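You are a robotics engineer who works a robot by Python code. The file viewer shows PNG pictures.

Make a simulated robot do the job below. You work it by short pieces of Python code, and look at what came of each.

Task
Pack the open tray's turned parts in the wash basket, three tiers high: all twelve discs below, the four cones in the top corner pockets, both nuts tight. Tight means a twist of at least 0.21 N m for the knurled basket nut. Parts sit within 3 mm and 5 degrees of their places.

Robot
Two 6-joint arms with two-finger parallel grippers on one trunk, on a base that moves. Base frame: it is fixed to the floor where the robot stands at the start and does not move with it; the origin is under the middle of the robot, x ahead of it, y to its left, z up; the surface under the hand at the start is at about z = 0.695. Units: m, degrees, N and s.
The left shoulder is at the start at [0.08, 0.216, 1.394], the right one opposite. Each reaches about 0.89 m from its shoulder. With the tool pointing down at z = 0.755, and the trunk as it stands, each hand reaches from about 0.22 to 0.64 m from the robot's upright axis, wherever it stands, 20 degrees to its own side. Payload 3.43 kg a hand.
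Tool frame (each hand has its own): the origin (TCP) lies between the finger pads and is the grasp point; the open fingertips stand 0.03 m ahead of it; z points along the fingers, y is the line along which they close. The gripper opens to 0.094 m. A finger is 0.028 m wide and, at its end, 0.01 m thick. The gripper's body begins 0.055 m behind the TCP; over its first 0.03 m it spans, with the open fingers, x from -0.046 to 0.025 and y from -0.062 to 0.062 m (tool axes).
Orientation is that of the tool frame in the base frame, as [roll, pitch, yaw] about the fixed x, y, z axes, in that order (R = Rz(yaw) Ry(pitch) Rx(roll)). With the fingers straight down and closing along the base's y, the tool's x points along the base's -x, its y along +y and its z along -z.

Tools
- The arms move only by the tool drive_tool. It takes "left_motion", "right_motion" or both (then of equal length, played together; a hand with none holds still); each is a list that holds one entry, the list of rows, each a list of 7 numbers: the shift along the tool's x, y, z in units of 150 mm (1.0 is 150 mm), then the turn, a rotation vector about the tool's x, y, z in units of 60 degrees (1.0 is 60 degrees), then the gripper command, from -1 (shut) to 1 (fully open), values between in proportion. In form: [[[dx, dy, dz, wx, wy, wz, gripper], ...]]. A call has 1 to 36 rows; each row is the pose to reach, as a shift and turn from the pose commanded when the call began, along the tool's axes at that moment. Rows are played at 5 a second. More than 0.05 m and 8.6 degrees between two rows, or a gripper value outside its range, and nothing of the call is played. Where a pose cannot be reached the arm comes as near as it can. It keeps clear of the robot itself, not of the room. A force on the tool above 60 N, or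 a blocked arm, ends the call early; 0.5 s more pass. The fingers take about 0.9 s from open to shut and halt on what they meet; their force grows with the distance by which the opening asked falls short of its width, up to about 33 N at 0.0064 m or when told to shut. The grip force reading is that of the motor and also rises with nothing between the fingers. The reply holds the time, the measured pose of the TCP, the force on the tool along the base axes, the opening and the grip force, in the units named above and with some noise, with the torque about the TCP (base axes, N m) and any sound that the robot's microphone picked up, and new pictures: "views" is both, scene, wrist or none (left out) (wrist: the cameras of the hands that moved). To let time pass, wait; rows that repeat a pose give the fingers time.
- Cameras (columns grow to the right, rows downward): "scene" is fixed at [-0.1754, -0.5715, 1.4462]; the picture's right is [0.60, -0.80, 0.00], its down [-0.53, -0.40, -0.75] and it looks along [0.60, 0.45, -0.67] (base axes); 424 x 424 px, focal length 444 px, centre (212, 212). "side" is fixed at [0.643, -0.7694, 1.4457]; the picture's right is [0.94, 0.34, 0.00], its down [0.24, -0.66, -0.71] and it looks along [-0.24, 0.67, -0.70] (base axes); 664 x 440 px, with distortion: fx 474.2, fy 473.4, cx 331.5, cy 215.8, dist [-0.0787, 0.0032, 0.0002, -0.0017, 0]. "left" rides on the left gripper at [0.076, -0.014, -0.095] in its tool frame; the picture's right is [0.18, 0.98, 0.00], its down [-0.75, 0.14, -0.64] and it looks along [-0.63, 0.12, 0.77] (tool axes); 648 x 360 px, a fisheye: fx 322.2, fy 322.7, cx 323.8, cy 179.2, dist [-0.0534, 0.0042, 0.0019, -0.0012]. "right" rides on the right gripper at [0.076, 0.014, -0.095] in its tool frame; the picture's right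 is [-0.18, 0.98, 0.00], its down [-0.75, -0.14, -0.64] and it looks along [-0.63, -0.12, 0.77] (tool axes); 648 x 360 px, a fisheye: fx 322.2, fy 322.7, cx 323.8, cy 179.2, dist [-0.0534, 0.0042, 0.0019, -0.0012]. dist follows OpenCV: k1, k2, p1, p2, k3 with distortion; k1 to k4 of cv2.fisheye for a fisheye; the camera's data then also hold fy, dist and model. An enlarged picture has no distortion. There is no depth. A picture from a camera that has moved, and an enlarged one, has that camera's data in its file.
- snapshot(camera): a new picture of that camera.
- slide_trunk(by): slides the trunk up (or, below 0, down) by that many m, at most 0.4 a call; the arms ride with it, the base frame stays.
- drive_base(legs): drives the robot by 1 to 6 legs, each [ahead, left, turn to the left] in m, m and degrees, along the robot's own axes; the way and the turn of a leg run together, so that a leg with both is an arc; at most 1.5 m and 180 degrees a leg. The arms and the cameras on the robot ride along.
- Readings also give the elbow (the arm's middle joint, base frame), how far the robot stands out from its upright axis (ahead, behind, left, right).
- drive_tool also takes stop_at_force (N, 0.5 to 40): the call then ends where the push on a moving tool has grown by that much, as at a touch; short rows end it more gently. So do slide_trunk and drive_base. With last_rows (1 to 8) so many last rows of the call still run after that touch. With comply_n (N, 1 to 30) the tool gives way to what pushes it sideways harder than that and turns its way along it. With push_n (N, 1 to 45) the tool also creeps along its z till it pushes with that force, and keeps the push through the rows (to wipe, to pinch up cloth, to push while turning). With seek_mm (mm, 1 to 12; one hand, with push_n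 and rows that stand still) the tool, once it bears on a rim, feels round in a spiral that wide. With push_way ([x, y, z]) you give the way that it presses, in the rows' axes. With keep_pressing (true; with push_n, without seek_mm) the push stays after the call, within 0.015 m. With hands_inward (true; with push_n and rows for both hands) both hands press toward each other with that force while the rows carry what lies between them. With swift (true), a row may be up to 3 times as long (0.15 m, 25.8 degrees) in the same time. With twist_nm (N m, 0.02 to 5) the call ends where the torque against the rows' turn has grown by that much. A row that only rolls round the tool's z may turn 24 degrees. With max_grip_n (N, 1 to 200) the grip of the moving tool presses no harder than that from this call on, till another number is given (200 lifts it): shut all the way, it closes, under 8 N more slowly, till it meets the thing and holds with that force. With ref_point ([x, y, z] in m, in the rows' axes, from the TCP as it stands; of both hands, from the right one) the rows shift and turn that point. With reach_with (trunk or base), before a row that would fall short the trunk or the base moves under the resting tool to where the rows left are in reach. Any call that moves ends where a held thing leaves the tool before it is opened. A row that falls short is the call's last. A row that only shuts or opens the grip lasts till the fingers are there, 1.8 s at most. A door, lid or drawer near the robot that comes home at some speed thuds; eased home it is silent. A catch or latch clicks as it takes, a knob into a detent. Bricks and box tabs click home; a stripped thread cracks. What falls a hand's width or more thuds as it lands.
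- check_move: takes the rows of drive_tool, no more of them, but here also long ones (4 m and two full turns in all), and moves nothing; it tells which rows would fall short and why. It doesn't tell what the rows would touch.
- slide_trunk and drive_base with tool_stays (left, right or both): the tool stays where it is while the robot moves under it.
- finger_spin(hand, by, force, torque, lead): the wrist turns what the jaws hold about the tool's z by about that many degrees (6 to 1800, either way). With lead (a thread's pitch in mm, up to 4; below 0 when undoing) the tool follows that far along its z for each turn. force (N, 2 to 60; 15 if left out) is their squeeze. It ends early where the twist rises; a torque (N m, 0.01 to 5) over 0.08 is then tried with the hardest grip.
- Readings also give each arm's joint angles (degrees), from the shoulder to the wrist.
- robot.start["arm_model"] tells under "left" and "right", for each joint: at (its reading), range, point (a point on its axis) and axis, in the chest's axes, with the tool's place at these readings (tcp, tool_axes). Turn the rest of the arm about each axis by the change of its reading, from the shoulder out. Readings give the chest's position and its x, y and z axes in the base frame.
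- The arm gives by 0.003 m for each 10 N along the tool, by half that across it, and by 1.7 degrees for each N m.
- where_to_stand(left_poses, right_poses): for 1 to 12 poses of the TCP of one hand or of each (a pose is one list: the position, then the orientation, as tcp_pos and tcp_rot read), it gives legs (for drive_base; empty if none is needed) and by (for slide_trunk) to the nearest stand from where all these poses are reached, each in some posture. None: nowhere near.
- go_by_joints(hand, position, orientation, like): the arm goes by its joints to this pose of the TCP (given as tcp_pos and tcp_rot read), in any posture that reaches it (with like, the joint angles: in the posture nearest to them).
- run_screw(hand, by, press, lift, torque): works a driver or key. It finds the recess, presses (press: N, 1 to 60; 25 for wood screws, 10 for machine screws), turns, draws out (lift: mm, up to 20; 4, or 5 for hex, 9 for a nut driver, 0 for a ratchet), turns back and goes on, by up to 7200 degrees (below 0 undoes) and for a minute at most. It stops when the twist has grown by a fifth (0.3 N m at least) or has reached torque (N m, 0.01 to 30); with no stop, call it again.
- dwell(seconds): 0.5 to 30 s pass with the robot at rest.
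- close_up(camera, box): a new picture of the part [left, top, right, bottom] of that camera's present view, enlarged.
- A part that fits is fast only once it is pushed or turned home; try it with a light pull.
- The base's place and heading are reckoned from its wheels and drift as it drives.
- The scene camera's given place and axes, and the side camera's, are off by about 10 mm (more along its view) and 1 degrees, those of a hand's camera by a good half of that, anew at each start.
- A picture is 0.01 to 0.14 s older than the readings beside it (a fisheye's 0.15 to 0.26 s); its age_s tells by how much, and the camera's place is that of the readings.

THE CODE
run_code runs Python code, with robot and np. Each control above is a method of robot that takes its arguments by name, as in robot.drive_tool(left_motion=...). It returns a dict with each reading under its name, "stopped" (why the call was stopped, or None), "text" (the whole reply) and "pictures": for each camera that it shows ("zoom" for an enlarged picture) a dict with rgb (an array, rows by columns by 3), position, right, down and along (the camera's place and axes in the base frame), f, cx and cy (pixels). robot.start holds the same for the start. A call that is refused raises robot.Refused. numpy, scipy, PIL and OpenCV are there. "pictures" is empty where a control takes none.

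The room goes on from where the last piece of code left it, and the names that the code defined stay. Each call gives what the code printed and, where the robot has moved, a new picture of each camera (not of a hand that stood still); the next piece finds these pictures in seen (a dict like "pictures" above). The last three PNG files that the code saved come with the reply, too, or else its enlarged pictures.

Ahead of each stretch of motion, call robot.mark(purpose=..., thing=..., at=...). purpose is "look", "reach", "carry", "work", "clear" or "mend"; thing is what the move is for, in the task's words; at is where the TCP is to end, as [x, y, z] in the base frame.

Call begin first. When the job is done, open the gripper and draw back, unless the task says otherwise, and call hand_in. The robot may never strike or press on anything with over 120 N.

Request:
begin()

```text
The code runs in /workdir/runs/start0.
time: 0.0
left_tcp_pos: [0.5479, 0.211, 0.9607]
left_tcp_rot: [180.0, 0.1, 180.0]
left_force: [0.0, 0.3, -0.2]
left_ft_torque: [-0.01, 0.0, 0.02]
left_width: 0.0942
left_grip_force: 0.2
left_joint angles: [-0.7, 20.9, 0.0, 93.7, 0.0, -114.5, 0.7]
left_elbow: [0.2439, 0.211, 1.069]
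right_tcp_pos: [0.5864, -0.282, 0.9605]
right_tcp_rot: [180.0, 0.1, -180.0]
right_force: [-0.1, -0.5, 0.2]
right_ft_torque: [0.02, 0.02, -0.01]
right_width: 0.0941
right_grip_force: 0.0
right_joint angles: [7.4, 27.4, 0.0, 83.2, 0.0, -110.6, -7.4]
right_elbow: [0.2774, -0.2406, 1.0898]
trunk travel left (down, up): [-0.725, 0.115]
robot x, y, heading: [0.0025, -0.0003, 0.1]
stands out: [0.632, 0.332, 0.304, 0.343]
chest position: [0.0004, 0.0011, 1.3946]
chest axes: [[1.0, 0.0, -0.0003], [0.0, 1.0, 0.0], [0.0003, 0.0, 1.0]]
at 0 s; pictures: scene, right, left, side
```

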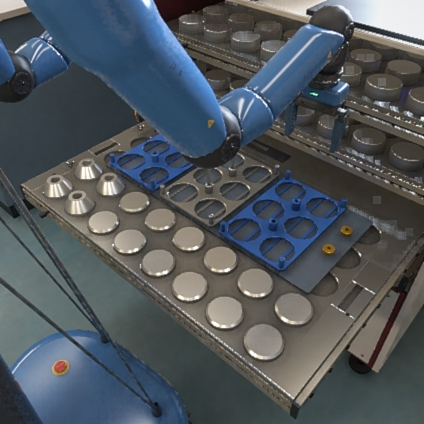

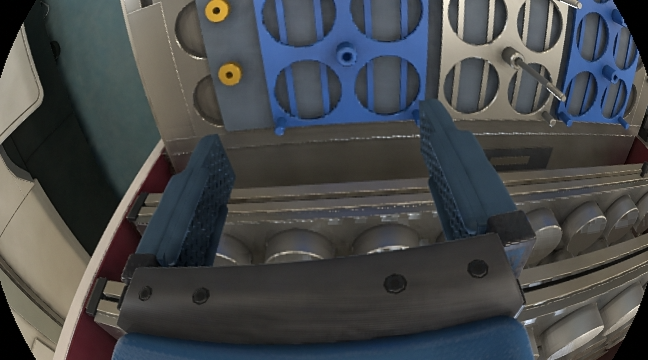

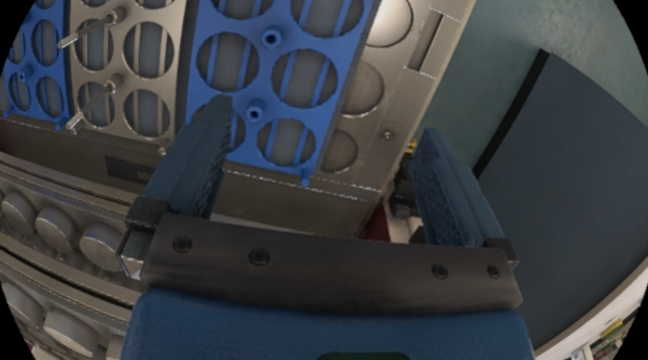

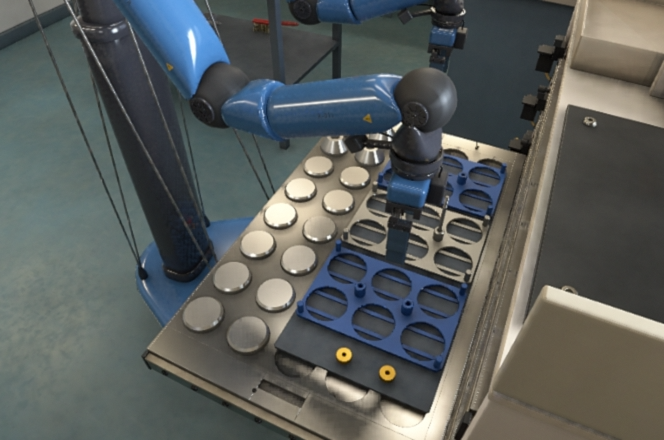

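```python
import numpy as np, cv2, json
from PIL import Image
print(robot.start.keys())
for k,v in robot.start['pictures'].items():
    print(k, {a:(b if a!='rgb' else b.shape) for a,b in v.items()})
print(robot.start['arm_model'])
def save(p,name,s=1):
    im=p['rgb'] if isinstance(p,dict) else p
    if s!=1: im=cv2.resize(im,None,fx=s,fy=s,interpolation=cv2.INTER_CUBIC)
    Image.fromarray(im).save(name)
r=robot.close_up(camera='scene',box=[0,100,212,312]); z1=r['pictures']['zoom']; save(z1,'a.png')
print({a:(b if a!='rgb' else b.shape) for a,b in z1.items()})
r=robot.close_up(camera='scene',box=[170,150,382,362]); z2=r['pictures']['zoom']; save(z2,'b.png')
r=robot.close_up(camera='side',box=[260,130,520,430]); z3=r['pictures']['zoom']; save(z3,'c.png')
print({a:(b if a!='rgb' else b.shape) for a,b in z3.items()})
```

```text
dict_keys(['stopped', 'text', 'time', 'left_tcp_pos', 'left_tcp_rot', 'left_force', 'left_ft_torque', 'left_width', 'left_grip_force', 'left_joint angles', 'left_elbow', 'right_tcp_pos', 'right_tcp_rot', 'right_force', 'right_ft_torque', 'right_width', 'right_grip_force', 'right_joint angles', 'right_elbow', 'trunk travel left (down, up)', 'robot x, y, heading', 'stands out', 'chest position', 'chest axes', 'pictures', 'arm_model'])
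scene {'position': array([-0.1754, -0.5715,  1.4462]), 'right': array([ 0.6006, -0.7995,  0.    ]), 'down': array([-0.5326, -0.4   , -0.7459]), 'along': array([ 0.5964,  0.448 , -0.6661]), 'f': 444.1, 'cx': 212.0, 'cy': 212.0, 'age_s': 0.1, 'rgb': (424, 424, 3)}
right {'position': array([ 0.5103, -0.2667,  1.0551]), 'right': array([ 1.840e-01,  9.829e-01, -2.000e-04]), 'down': array([ 0.754 , -0.141 ,  0.6416]), 'along': array([ 0.6306, -0.1182, -0.7671]), 'f': 322.2, 'cx': 323.8, 'cy': 179.2, 'fy': 322.7, 'dist': array([-0.0534,  0.0042,  0.0019, -0.0012]), 'model': 'fisheye', 'age_s': 0.207, 'rgb': (360, 648, 3)}
left {'position': array([0.4713, 0.1976, 1.0559]), 'right': array([-0.1848,  0.9828,  0.001 ]), 'down': array([0.7538, 0.1411, 0.6418]), 'along': array([ 0.6305,  0.1195, -0.7669]), 'f': 322.2, 'cx': 323.8, 'cy': 179.2, 'fy': 322.7, 'dist': array([-0.0534,  0.0042,  0.0019, -0.0012]), 'model': 'fisheye', 'age_s': 0.228, 'rgb': (360, 648, 3)}
side {'position': array([ 0.643 , -0.7694,  1.4457]), 'right': array([0.9414, 0.3372, 0.    ]), 'down': array([ 0.2364, -0.6598, -0.7133]), 'along': array([-0.2405,  0.6715, -0.7009]), 'f': 474.2, 'cx': 331.5, 'cy': 215.8, 'fy': 473.4, 'dist': array([-0.0787,  0.0032,  0.0002, -0.0017,  0.    ]), 'model': 'radial', 'age_s': 0.106, 'rgb': (440, 664, 3)}
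{'left': {'at': [-0.7, 20.85, 0.0, 93.66, 0.0, -114.51, 0.7], 'range': [[-107.0, 107.0], [-66.0, 124.0], [0.0, 0.0], [2.0, 147.0], [-164.0, 164.0], [-115.0, 115.0], [-172.0, 172.0]], 'point': [[0.0796, 0.2157, 0.1021], [0.0796, 0.2157, 0.0002], [0.1184, 0.2152, -0.1014], [0.2433, 0.2137, -0.3252], [0.3511, 0.2123, -0.3167], [0.5476, 0.2099, -0.2271], [0.5476, 0.2099, -0.2971]], 'axis': [[-0.0003, 0.0, 1.0], [-0.0122, -0.9999, 0.0], [0.0, 0.0, 0.0], [-0.0122, -0.9999, 0.0], [-0.9097, 0.0111, -0.4152], [-0.0122, -0.9999, 0.0], [-0.0003, 0.0, 1.0]], 'slides': [False, False, False, False, False, False, False], 'tcp': [0.5476, 0.2099, -0.4321], 'tool_axes': [[-1.0, 0.0, -0.0003], [0.0, 1.0, 0.0], [0.0003, 0.0, -1.0]]}, 'right': {'at': [7.39, 27.41, 0.0, 83.21, -0.01, -110.63, -7.38], 'range': [[-107.0, 107.0], [-66.0, 124.0], [0.0, 0.0], [2.0, 147.0], [-164.0, 164.0], [-115.0, 115.0], [-172.0, 172.0]], 'point': [[0.0796, -0.2156, 0.1021], [0.0796, -0.2156, 0.0002], [0.1293, -0.222, -0.0963], [0.2778, -0.2413, -0.3044], [0.385, -0.2552, -0.3032], [0.5854, -0.2812, -0.2271], [0.5854, -0.2812, -0.2971]], 'axis': [[0.0003, 0.0, -1.0], [-0.1285, -0.9917, 0.0], [0.0, 0.0, 0.0], [-0.1285, -0.9917, 0.0], [0.928, -0.1203, 0.3525], [-0.1286, -0.9917, 0.0001], [0.0002, -0.0001, -1.0]], 'slides': [False, False, False, False, False, False, False], 'tcp': [0.5855, -0.2812, -0.4321], 'tool_axes': [[-1.0, 0.0001, -0.0002], [0.0001, 1.0, -0.0001], [0.0002, -0.0001, -1.0]]}}
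{'position': array([-0.1754, -0.5715,  1.4462]), 'right': array([ 0.6006, -0.7995,  0.    ]), 'down': array([-0.5326, -0.4   , -0.7459]), 'along': array([ 0.5964,  0.448 , -0.6661]), 'f': 888.1, 'cx': 424.0, 'cy': 224.0, 'age_s': 0.1, 'rgb': (424, 424, 3)}
{'position': array([ 0.643 , -0.7694,  1.4457]), 'right': array([0.9414, 0.3372, 0.    ]), 'down': array([ 0.2364, -0.6598, -0.7133]), 'along': array([-0.2405,  0.6715, -0.7009]), 'f': 676.4, 'cx': 244.6, 'cy': 124.6, 'age_s': 0.106, 'rgb': (441, 664, 3)}
at 0 s; pictures: a.png, b.png, c.png
```

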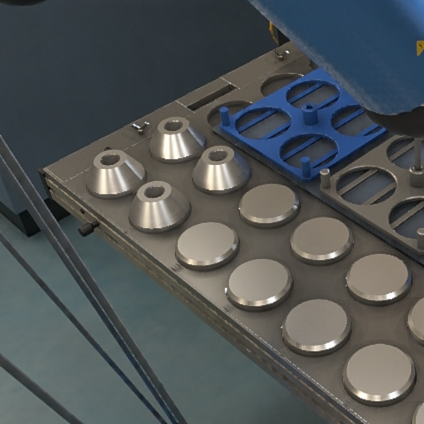

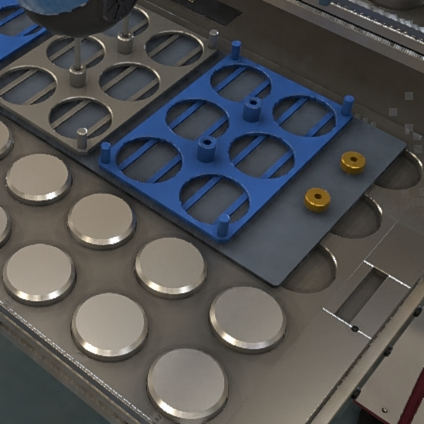

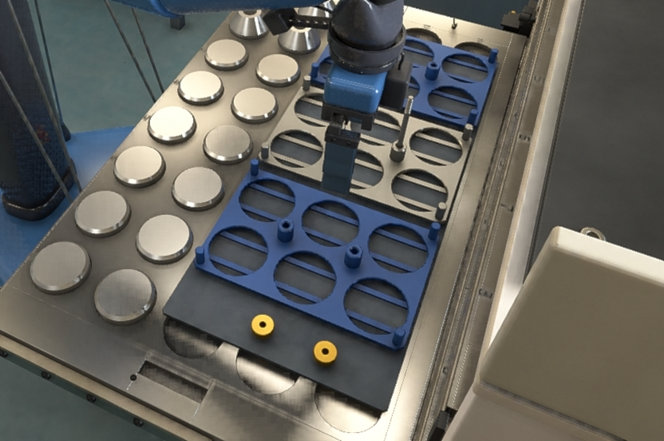

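```python
def cu(cam,box,name=None,s=1):
    r=robot.close_up(camera=cam,box=box); z=r['pictures']['zoom']
    if name: save(z,name,s)
    return z
z1=cu('scene',[35,145,135,245],'a.png',2)
z2=cu('scene',[205,160,365,320],'b.png',2)
z3=cu('side',[280,230,480,400],'c.png',2)
```

```text
at 0 s; pictures: a.png, b.png, c.png
```

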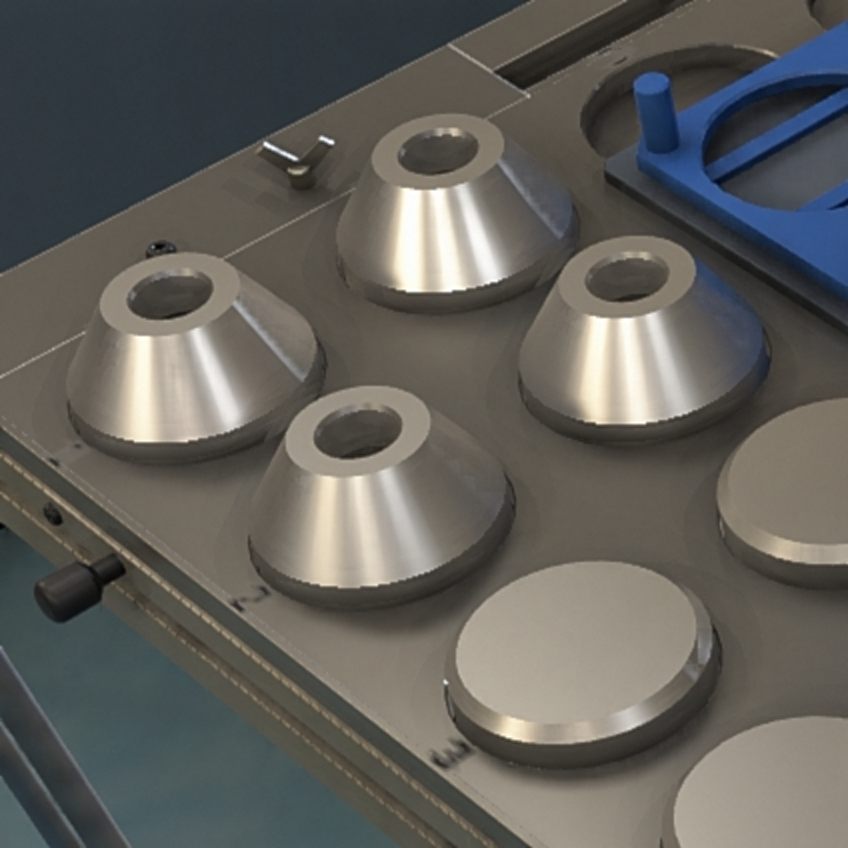

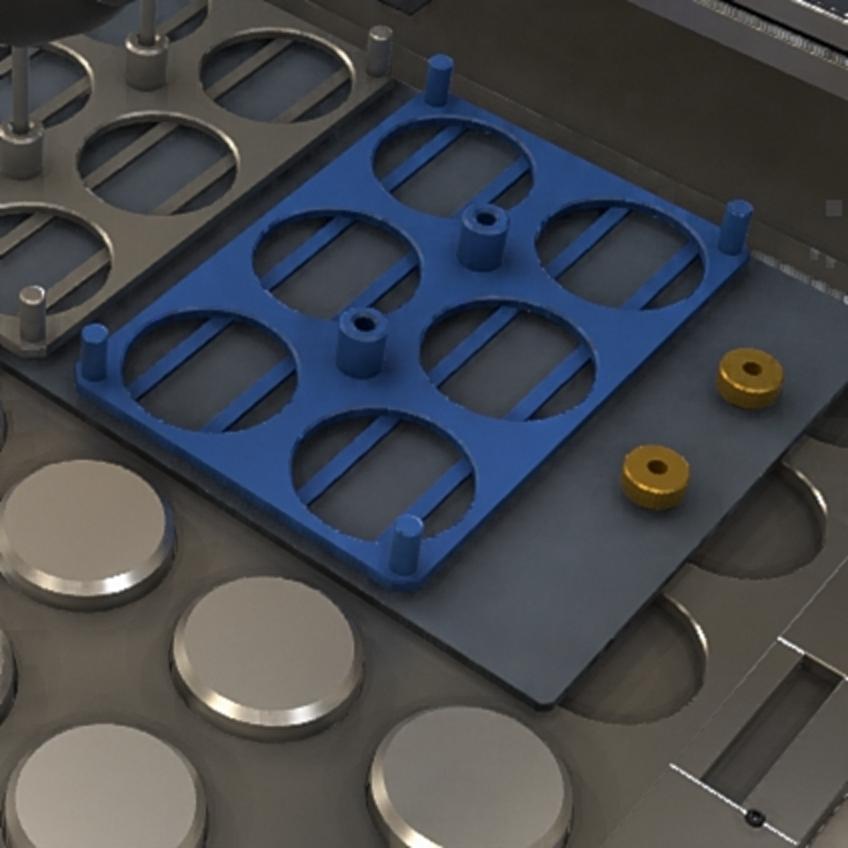

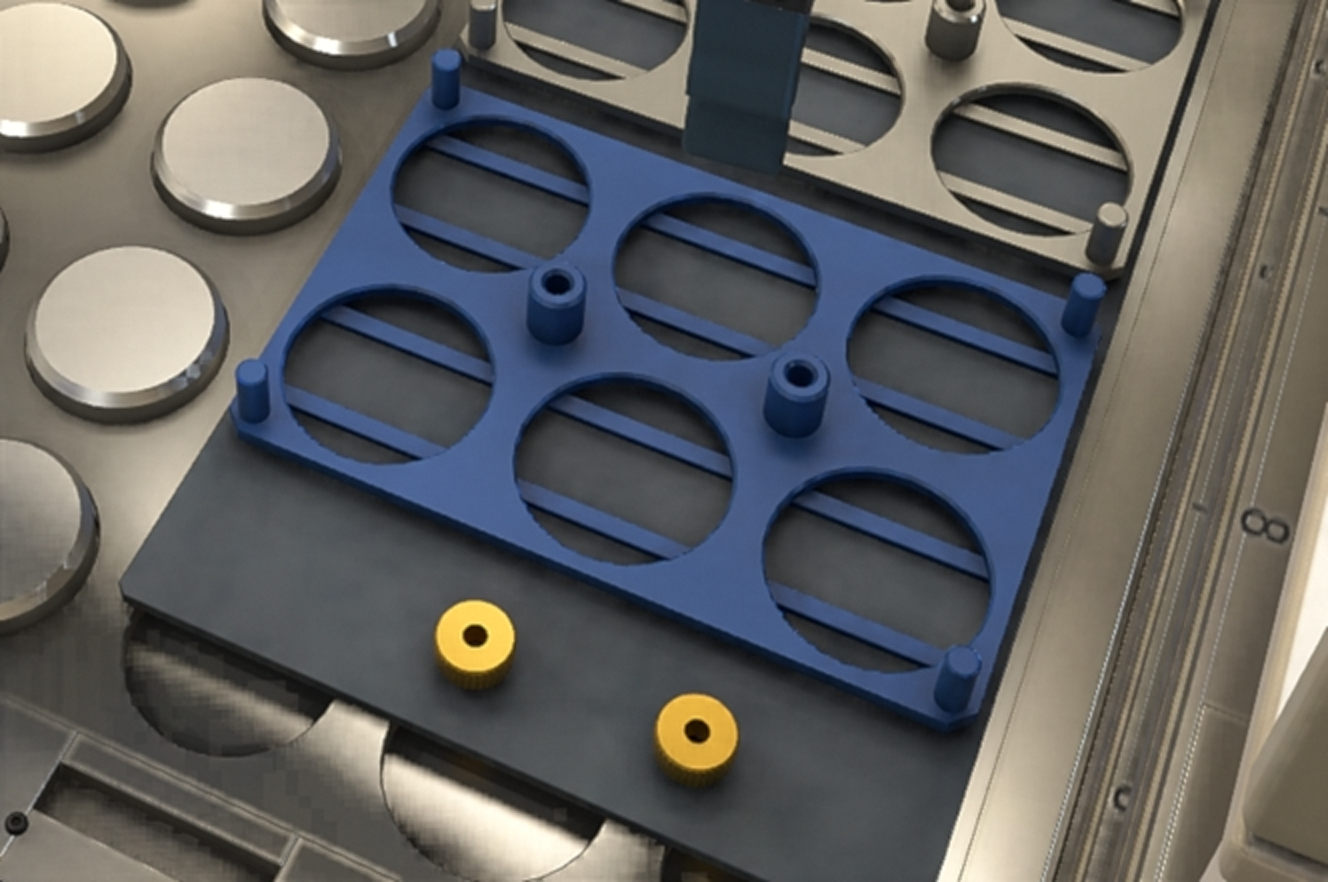

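```python
z4=cu('right',[170,0,470,165],'a.png',2)
z5=cu('right',[400,0,648,150],'b.png',2)
z6=cu('left',[0,0,400,220],'c.png',2)
for z in (z4,z5,z6): print({a:(b if a!='rgb' else b.shape) for a,b in z.items()})
```

```text
{'position': array([ 0.5103, -0.2667,  1.0551]), 'right': array([ 1.840e-01,  9.829e-01, -2.000e-04]), 'down': array([ 0.754 , -0.141 ,  0.6416]), 'along': array([ 0.6306, -0.1182, -0.7671]), 'f': 546.1, 'cx': 334.1, 'cy': 530.4, 'age_s': 0.207, 'rgb': (648, 648, 3)}
{'position': array([ 0.5103, -0.2667,  1.0551]), 'right': array([ 1.840e-01,  9.829e-01, -2.000e-04]), 'down': array([ 0.754 , -0.141 ,  0.6416]), 'along': array([ 0.6306, -0.1182, -0.7671]), 'f': 315.8, 'cx': -29.5, 'cy': 677.2, 'age_s': 0.207, 'rgb': (648, 648, 3)}
{'position': array([0.4713, 0.1976, 1.0559]), 'right': array([-0.1848,  0.9828,  0.001 ]), 'down': array([0.7538, 0.1411, 0.6418]), 'along': array([ 0.6305,  0.1195, -0.7669]), 'f': 267.6, 'cx': 573.7, 'cy': 573.7, 'age_s': 0.228, 'rgb': (648, 648, 3)}
at 0 s; pictures: a.png, b.png, c.png
```

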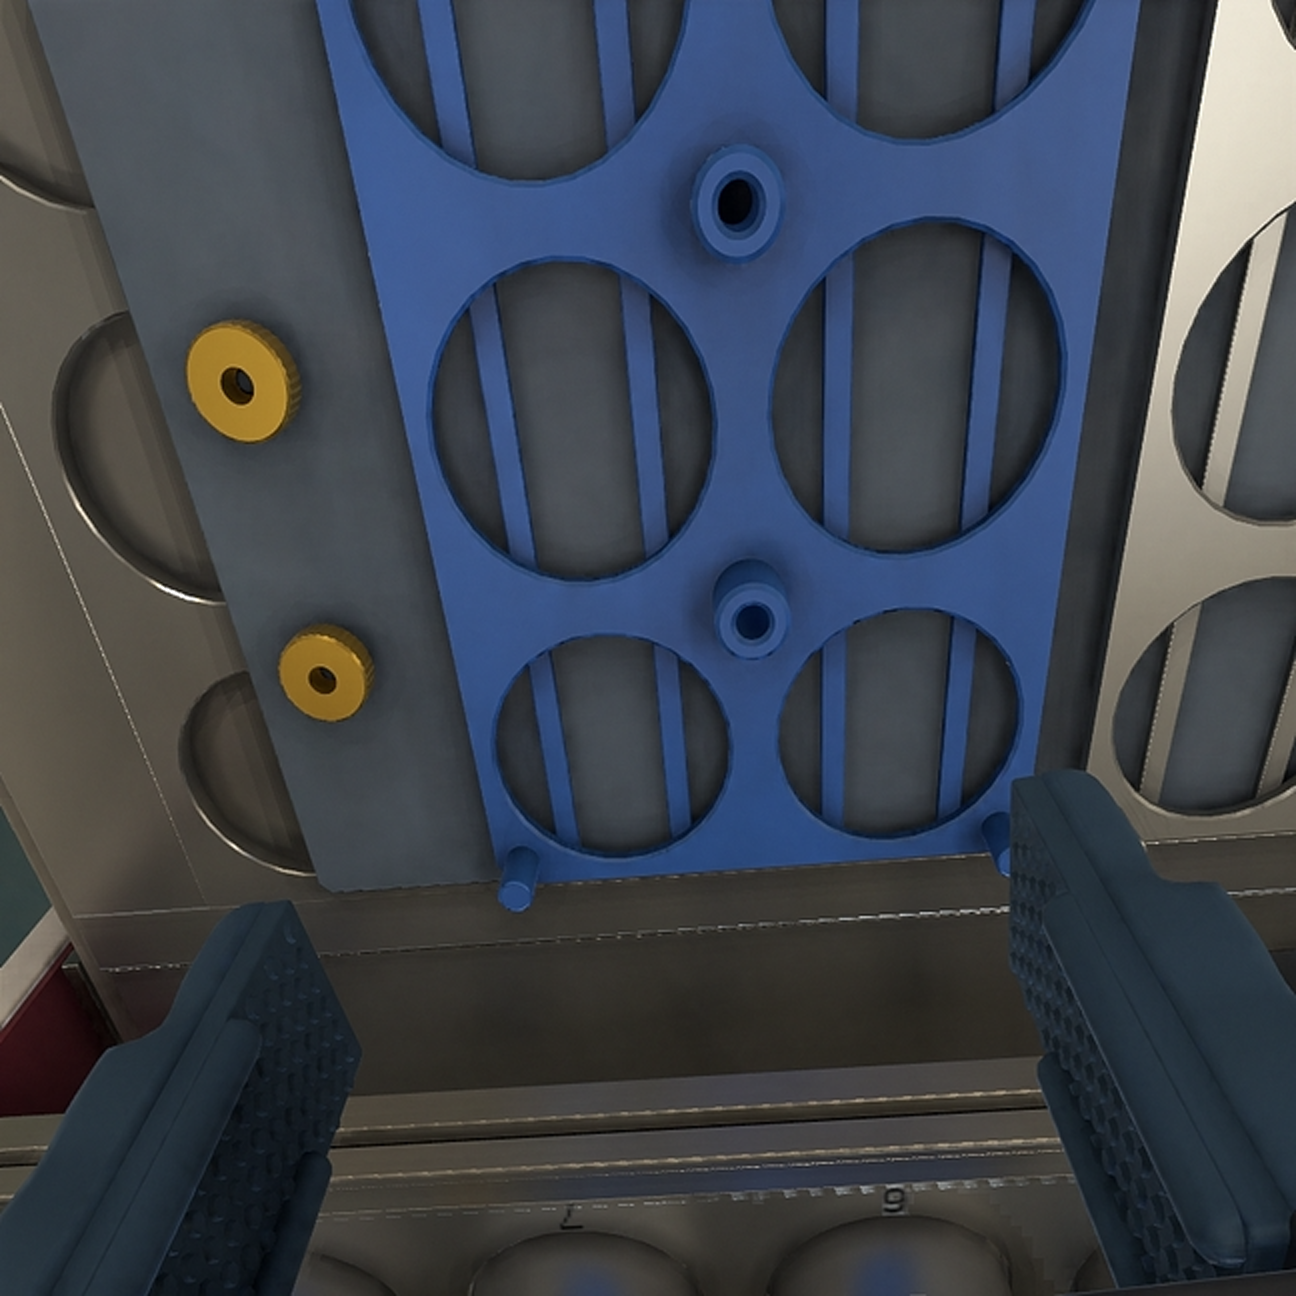

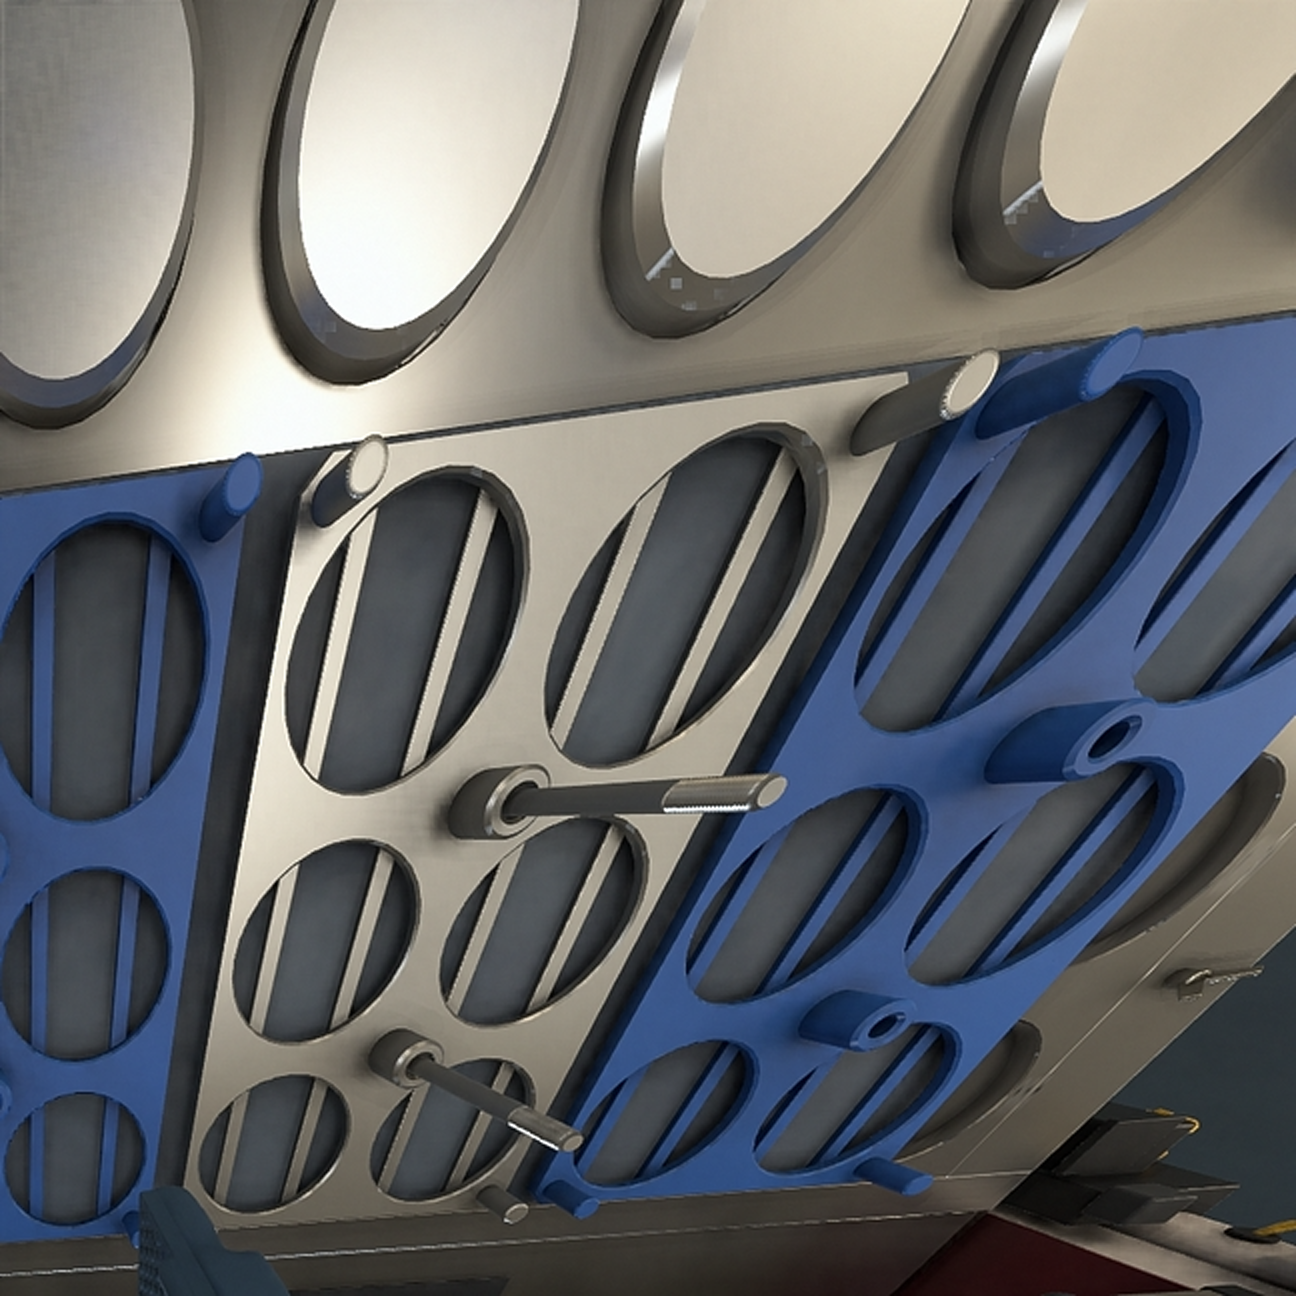

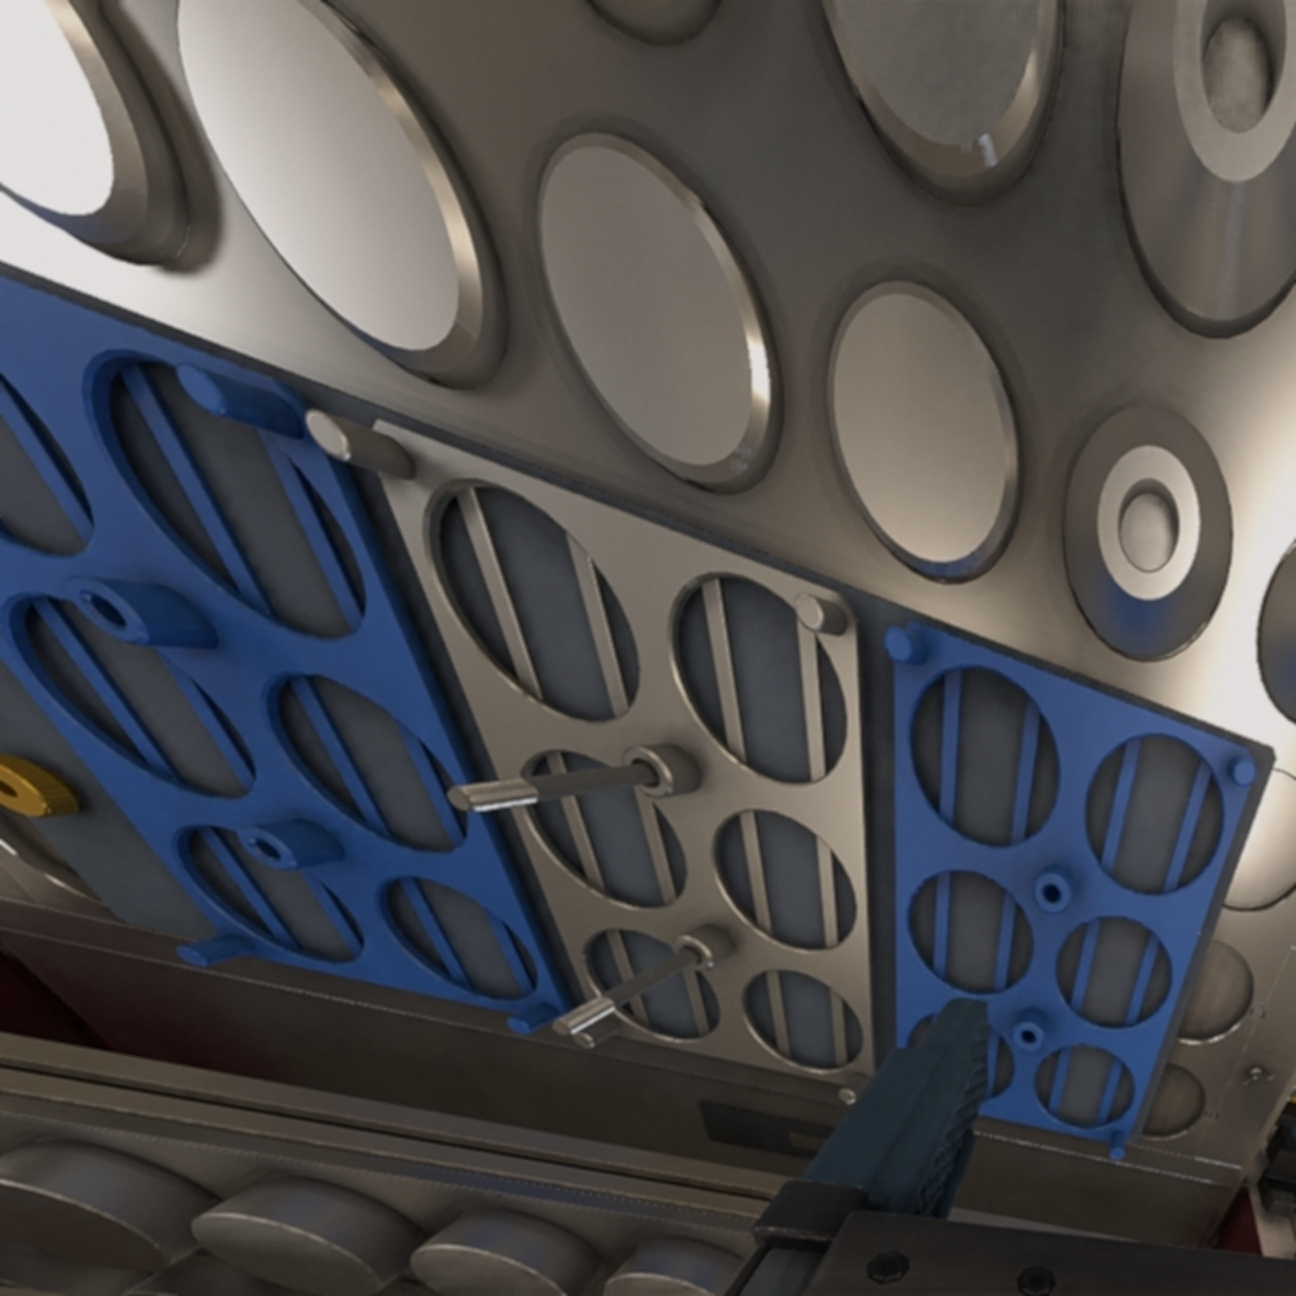

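```python
import time
from scipy.spatial.transform import Rotation as Rot
from scipy.optimize import least_squares
def camR(z): return np.array([z['right'],z['down'],z['along']])
def ray(z,u,v,s=1):
    u=(u+0.5)/s-0.5; v=(v+0.5)/s-0.5
    d=camR(z).T@np.array([(u-z['cx'])/z['f'],(v-z['cy'])/z['f'],1.0]); return np.array(z['position']),d/np.linalg.norm(d)
def tri(rs):
    A=np.zeros((3,3));b=np.zeros(3)
    for o,d in rs:
        M=np.eye(3)-np.outer(d,d);A+=M;b+=M@o
    p=np.linalg.solve(A,b)
    return p,[round(1000*np.linalg.norm((np.eye(3)-np.outer(d,d))@(p-o)),1) for o,d in rs]
def onz(z,u,v,h,s=1):
    o,d=ray(z,u,v,s); return o+d*(h-o[2])/d[2]
np.set_printoptions(precision=4,suppress=True,linewidth=150)
print('hubR near',tri([ray(z4,738,202,2),ray(z3,557,283,2),ray(z2,364,322,2),ray(z6,102,607,2)]))
print('hubR far',tri([ray(z4,753,621,2),ray(z3,799,374,2),ray(z2,485,218,2),ray(z6,268,848,2)]))
print('hubR near',tri([ray(z4,738,202,2),ray(z6,102,607,2)]))
print('hubR far',tri([ray(z4,753,621,2),ray(z6,268,848,2)]))
print('nut1',tri([ray(z4,237,384,2),ray(z3,475,635,2),ray(z2,657,467,2)]))
print('nut2',tri([ray(z4,322,679,2),ray(z3,697,731,2),ray(z2,751,369,2)]))
print('rod1',tri([ray(z5,770,792,2),ray(z6,461,798,2)]))
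print('rod2',tri([ray(z5,570,1141,2),ray(z6,565,1026,2)]))
print('hubL near',tri([ray(z5,1110,738,2),ray(z6,1052,891,2)]))
print('hubL far',tri([ray(z5,884,1024,2),ray(z6,1028,1036,2)]))
print('post',tri([ray(z5,970,385,2),ray(z6,812,611,2)]))
print('post',tri([ray(z5,366,467,2),ray(z6,329,435,2)]))
print('post',tri([ray(z5,516,1212,2),ray(z6,847,1096,2)]))
print('pocket',tri([ray(z5,408,630,2),ray(z6,530,598,2)]))
```

```text
hubR near (array([ 0.5187, -0.2428,  0.7382]), [np.float64(10.8), np.float64(7.6), np.float64(12.8), np.float64(5.2)])
hubR far (array([ 0.6117, -0.2514,  0.7389]), [np.float64(11.4), np.float64(8.3), np.float64(12.8), np.float64(6.0)])
hubR near (array([ 0.5237, -0.2524,  0.7277]), [np.float64(0.8), np.float64(0.8)])
hubR far (array([ 0.6201, -0.262 ,  0.7266]), [np.float64(0.6), np.float64(0.6)])
nut1 (array([ 0.5303, -0.3791,  0.7274]), [np.float64(7.4), np.float64(6.9), np.float64(10.8)])
nut2 (array([ 0.6069, -0.3867,  0.7291]), [np.float64(6.3), np.float64(7.7), np.float64(11.0)])
rod1 (array([ 0.5446, -0.0432,  0.8242]), [np.float64(0.2), np.float64(0.2)])
rod2 (array([ 0.6407, -0.0533,  0.823 ]), [np.float64(1.0), np.float64(1.0)])
hubL near (array([0.5637, 0.1601, 0.731 ]), [np.float64(1.1), np.float64(1.1)])
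hubL far (array([0.6587, 0.1506, 0.7305]), [np.float64(1.5), np.float64(1.5)])
post (array([0.4685, 0.0495, 0.7289]), [np.float64(0.6), np.float64(0.6)])
post (array([ 0.4516, -0.1211,  0.7271]), [np.float64(1.3), np.float64(1.3)])
post (array([0.7332, 0.0213, 0.729 ]), [np.float64(1.1), np.float64(1.1)])
pocket (array([ 0.4878, -0.0875,  0.7051]), [np.float64(0.5), np.float64(0.5)])
at 0 s; pictures: none, as the robot has not moved
```

```python
import pickle
def toolT(r,h):
    T=np.eye(4);T[:3,:3]=Rot.from_euler('xyz',r[h+'_tcp_rot'],degrees=True).as_matrix();T[:3,3]=r[h+'_tcp_pos'];return T
def tiles(cam,boxes):
    out=[]
    for b in boxes:
        r=robot.close_up(camera=cam,box=[int(x) for x in b]); z=dict(r['pictures']['zoom']); z['cam']=cam; z['box']=b; out.append(z)
    return out
r=robot.close_up(camera='scene',box=[0,0,100,100]); print(r.keys()); print(r['text'])
T0={}
T0['scene']=tiles('scene',[[x,y,x+110,y+110] for x in (30,120,210,290) for y in (110,190,270)])
T0['side']=tiles('side',[[x,y,x+166,y+110] for x in (160,260,360) for y in (120,200,280,329)])
T0['right']=tiles('right',[[170,0,330,150],[280,0,440,150],[400,0,560,150],[500,0,640,140],[400,0,648,150],[170,0,470,165]])
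T0['left']=tiles('left',[[0,0,140,150],[60,0,220,170],[170,0,350,190],[0,0,400,220],[0,0,648,360]])
for k in T0:
    for z in T0[k]: print(k,z['box'],z['f'],z['cx'],z['cy'],z['rgb'].shape,z['position'])
def proj(z,P):
    q=(np.atleast_2d(P)-z['position'])@camR(z).T
    return np.stack([z['f']*q[:,0]/q[:,2]+z['cx'],z['f']*q[:,1]/q[:,2]+z['cy']],1),q[:,2]
def ortho(zs,h,x0=0.15,x1=0.80,y0=-0.48,y1=0.40,res=0.0006):
    # picture: up = +x, left = +y
    xs=np.arange(x1,x0,-res); ys=np.arange(y1,y0,-res)
    X,Y=np.meshgrid(xs,ys,indexing='ij'); P=np.stack([X.ravel(),Y.ravel(),np.full(X.size,h)],1)
    out=np.zeros(X.shape+(3,),np.uint8)
    for z in sorted(zs,key=lambda z:z['f']):
        uv,d=proj(z,P); H,W=z['rgb'].shape[:2]
        m=((uv[:,0]>=0)&(uv[:,0]<W-1)&(uv[:,1]>=0)&(uv[:,1]<H-1)&(d>0)).reshape(X.shape)
        im=cv2.remap(z['rgb'],uv[:,0].reshape(X.shape).astype(np.float32),uv[:,1].reshape(X.shape).astype(np.float32),cv2.INTER_LINEAR)
        out[m]=im[m]
    for x in np.arange(np.ceil(x0*20)/20,x1,0.05):
        i=int((x1-x)/res); cv2.line(out,(0,i),(12,i),(255,0,0),1); cv2.putText(out,'%.2f'%x,(14,i+4),0,0.4,(255,255,0),1)
    for y in np.arange(np.ceil(y0*20)/20,y1,0.05):
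        j=int((y1-y)/res); cv2.line(out,(j,0),(j,12),(255,0,0),1); cv2.putText(out,'%.2f'%y,(j-15,24),0,0.4,(255,255,0),1)
    return out
save(ortho(T0['left'],0.705),'a.png');save(ortho(T0['right'],0.705),'b.png');save(ortho(T0['scene'],0.715),'c.png')
```

```text
dict_keys(['stopped', 'text', '4.24 times; it has an f, cx and cy of its own', 'pictures'])
4.24 times; it has an f, cx and cy of its own
scene [30, 110, 140, 220] 1711.6 701.5 393.2 (424, 424, 3) [-0.1754 -0.5715  1.4462]
scene [30, 190, 140, 300] 1711.6 701.5 84.8 (424, 424, 3) [-0.1754 -0.5715  1.4462]
scene [30, 270, 140, 380] 1711.6 701.5 -223.6 (424, 424, 3) [-0.1754 -0.5715  1.4462]
scene [120, 110, 230, 220] 1711.6 354.6 393.2 (424, 424, 3) [-0.1754 -0.5715  1.4462]
scene [120, 190, 230, 300] 1711.6 354.6 84.8 (424, 424, 3) [-0.1754 -0.5715  1.4462]
scene [120, 270, 230, 380] 1711.6 354.6 -223.6 (424, 424, 3) [-0.1754 -0.5715  1.4462]
scene [210, 110, 320, 220] 1711.6 7.7 393.2 (424, 424, 3) [-0.1754 -0.5715  1.4462]
scene [210, 190, 320, 300] 1711.6 7.7 84.8 (424, 424, 3) [-0.1754 -0.5715  1.4462]
scene [210, 270, 320, 380] 1711.6 7.7 -223.6 (424, 424, 3) [-0.1754 -0.5715  1.4462]
scene [290, 110, 400, 220] 1711.6 -300.7 393.2 (424, 424, 3) [-0.1754 -0.5715  1.4462]
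scene [290, 190, 400, 300] 1711.6 -300.7 84.8 (424, 424, 3) [-0.1754 -0.5715  1.4462]
scene [290, 270, 400, 380] 1711.6 -300.7 -223.6 (424, 424, 3) [-0.1754 -0.5715  1.4462]
side [160, 120, 326, 230] 1872.8 685.4 383.9 (441, 664, 3) [ 0.643  -0.7694  1.4457]
side [160, 200, 326, 310] 1872.8 685.4 63.1 (441, 664, 3) [ 0.643  -0.7694  1.4457]
side [160, 280, 326, 390] 1838.3 681.3 -249.8 (441, 664, 3) [ 0.643  -0.7694  1.4457]
side [160, 329, 326, 439] 1800.9 676.5 -432.7 (441, 664, 3) [ 0.643  -0.7694  1.4457]
side [260, 120, 426, 230] 1883.1 285.2 383.9 (441, 664, 3) [ 0.643  -0.7694  1.4457]
side [260, 200, 426, 310] 1883.1 285.4 63.1 (441, 664, 3) [ 0.643  -0.7694  1.4457]
side [260, 280, 426, 390] 1853.9 285.2 -252.0 (441, 664, 3) [ 0.643  -0.7694  1.4457]
side [260, 329, 426, 439] 1821.5 285.5 -437.6 (441, 664, 3) [ 0.643  -0.7694  1.4457]
side [360, 120, 526, 230] 1853.8 -111.5 383.2 (441, 664, 3) [ 0.643  -0.7694  1.4457]
side [360, 200, 526, 310] 1854.7 -111.6 63.7 (441, 664, 3) [ 0.643  -0.7694  1.4457]
side [360, 280, 526, 390] 1820.1 -106.8 -247.3 (441, 664, 3) [ 0.643  -0.7694  1.4457]
side [360, 329, 526, 439] 1780.7 -100.6 -428.2 (441, 664, 3) [ 0.643  -0.7694  1.4457]
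right [170, 0, 330, 150] 1022.2 625.4 734.2 (648, 648, 3) [ 0.5103 -0.2667  1.0551]
right [280, 0, 440, 150] 1088.9 170.1 741.3 (648, 648, 3) [ 0.5103 -0.2667  1.0551]
right [400, 0, 560, 150] 717.0 -174.1 668.5 (648, 648, 3) [ 0.5103 -0.2667  1.0551]
right [500, 0, 640, 140] 323.1 -45.1 692.7 (648, 648, 3) [ 0.5103 -0.2667  1.0551]
right [400, 0, 648, 150] 315.8 -29.5 677.2 (648, 648, 3) [ 0.5103 -0.2667  1.0551]
right [170, 0, 470, 165] 546.1 334.1 530.4 (648, 648, 3) [ 0.5103 -0.2667  1.0551]
left [0, 0, 140, 150] 317.7 681.0 681.0 (648, 648, 3) [0.4713 0.1976 1.0559]
left [60, 0, 220, 170] 596.2 848.1 620.4 (648, 648, 3) [0.4713 0.1976 1.0559]
left [170, 0, 350, 190] 865.4 548.5 616.1 (648, 648, 3) [0.4713 0.1976 1.0559]
left [0, 0, 400, 220] 267.6 573.7 573.7 (648, 648, 3) [0.4713 0.1976 1.0559]
left [0, 0, 648, 360] 151.1 323.8 323.8 (648, 648, 3) [0.4713 0.1976 1.0559]
at 0 s; pictures: a.png, b.png, c.png
```

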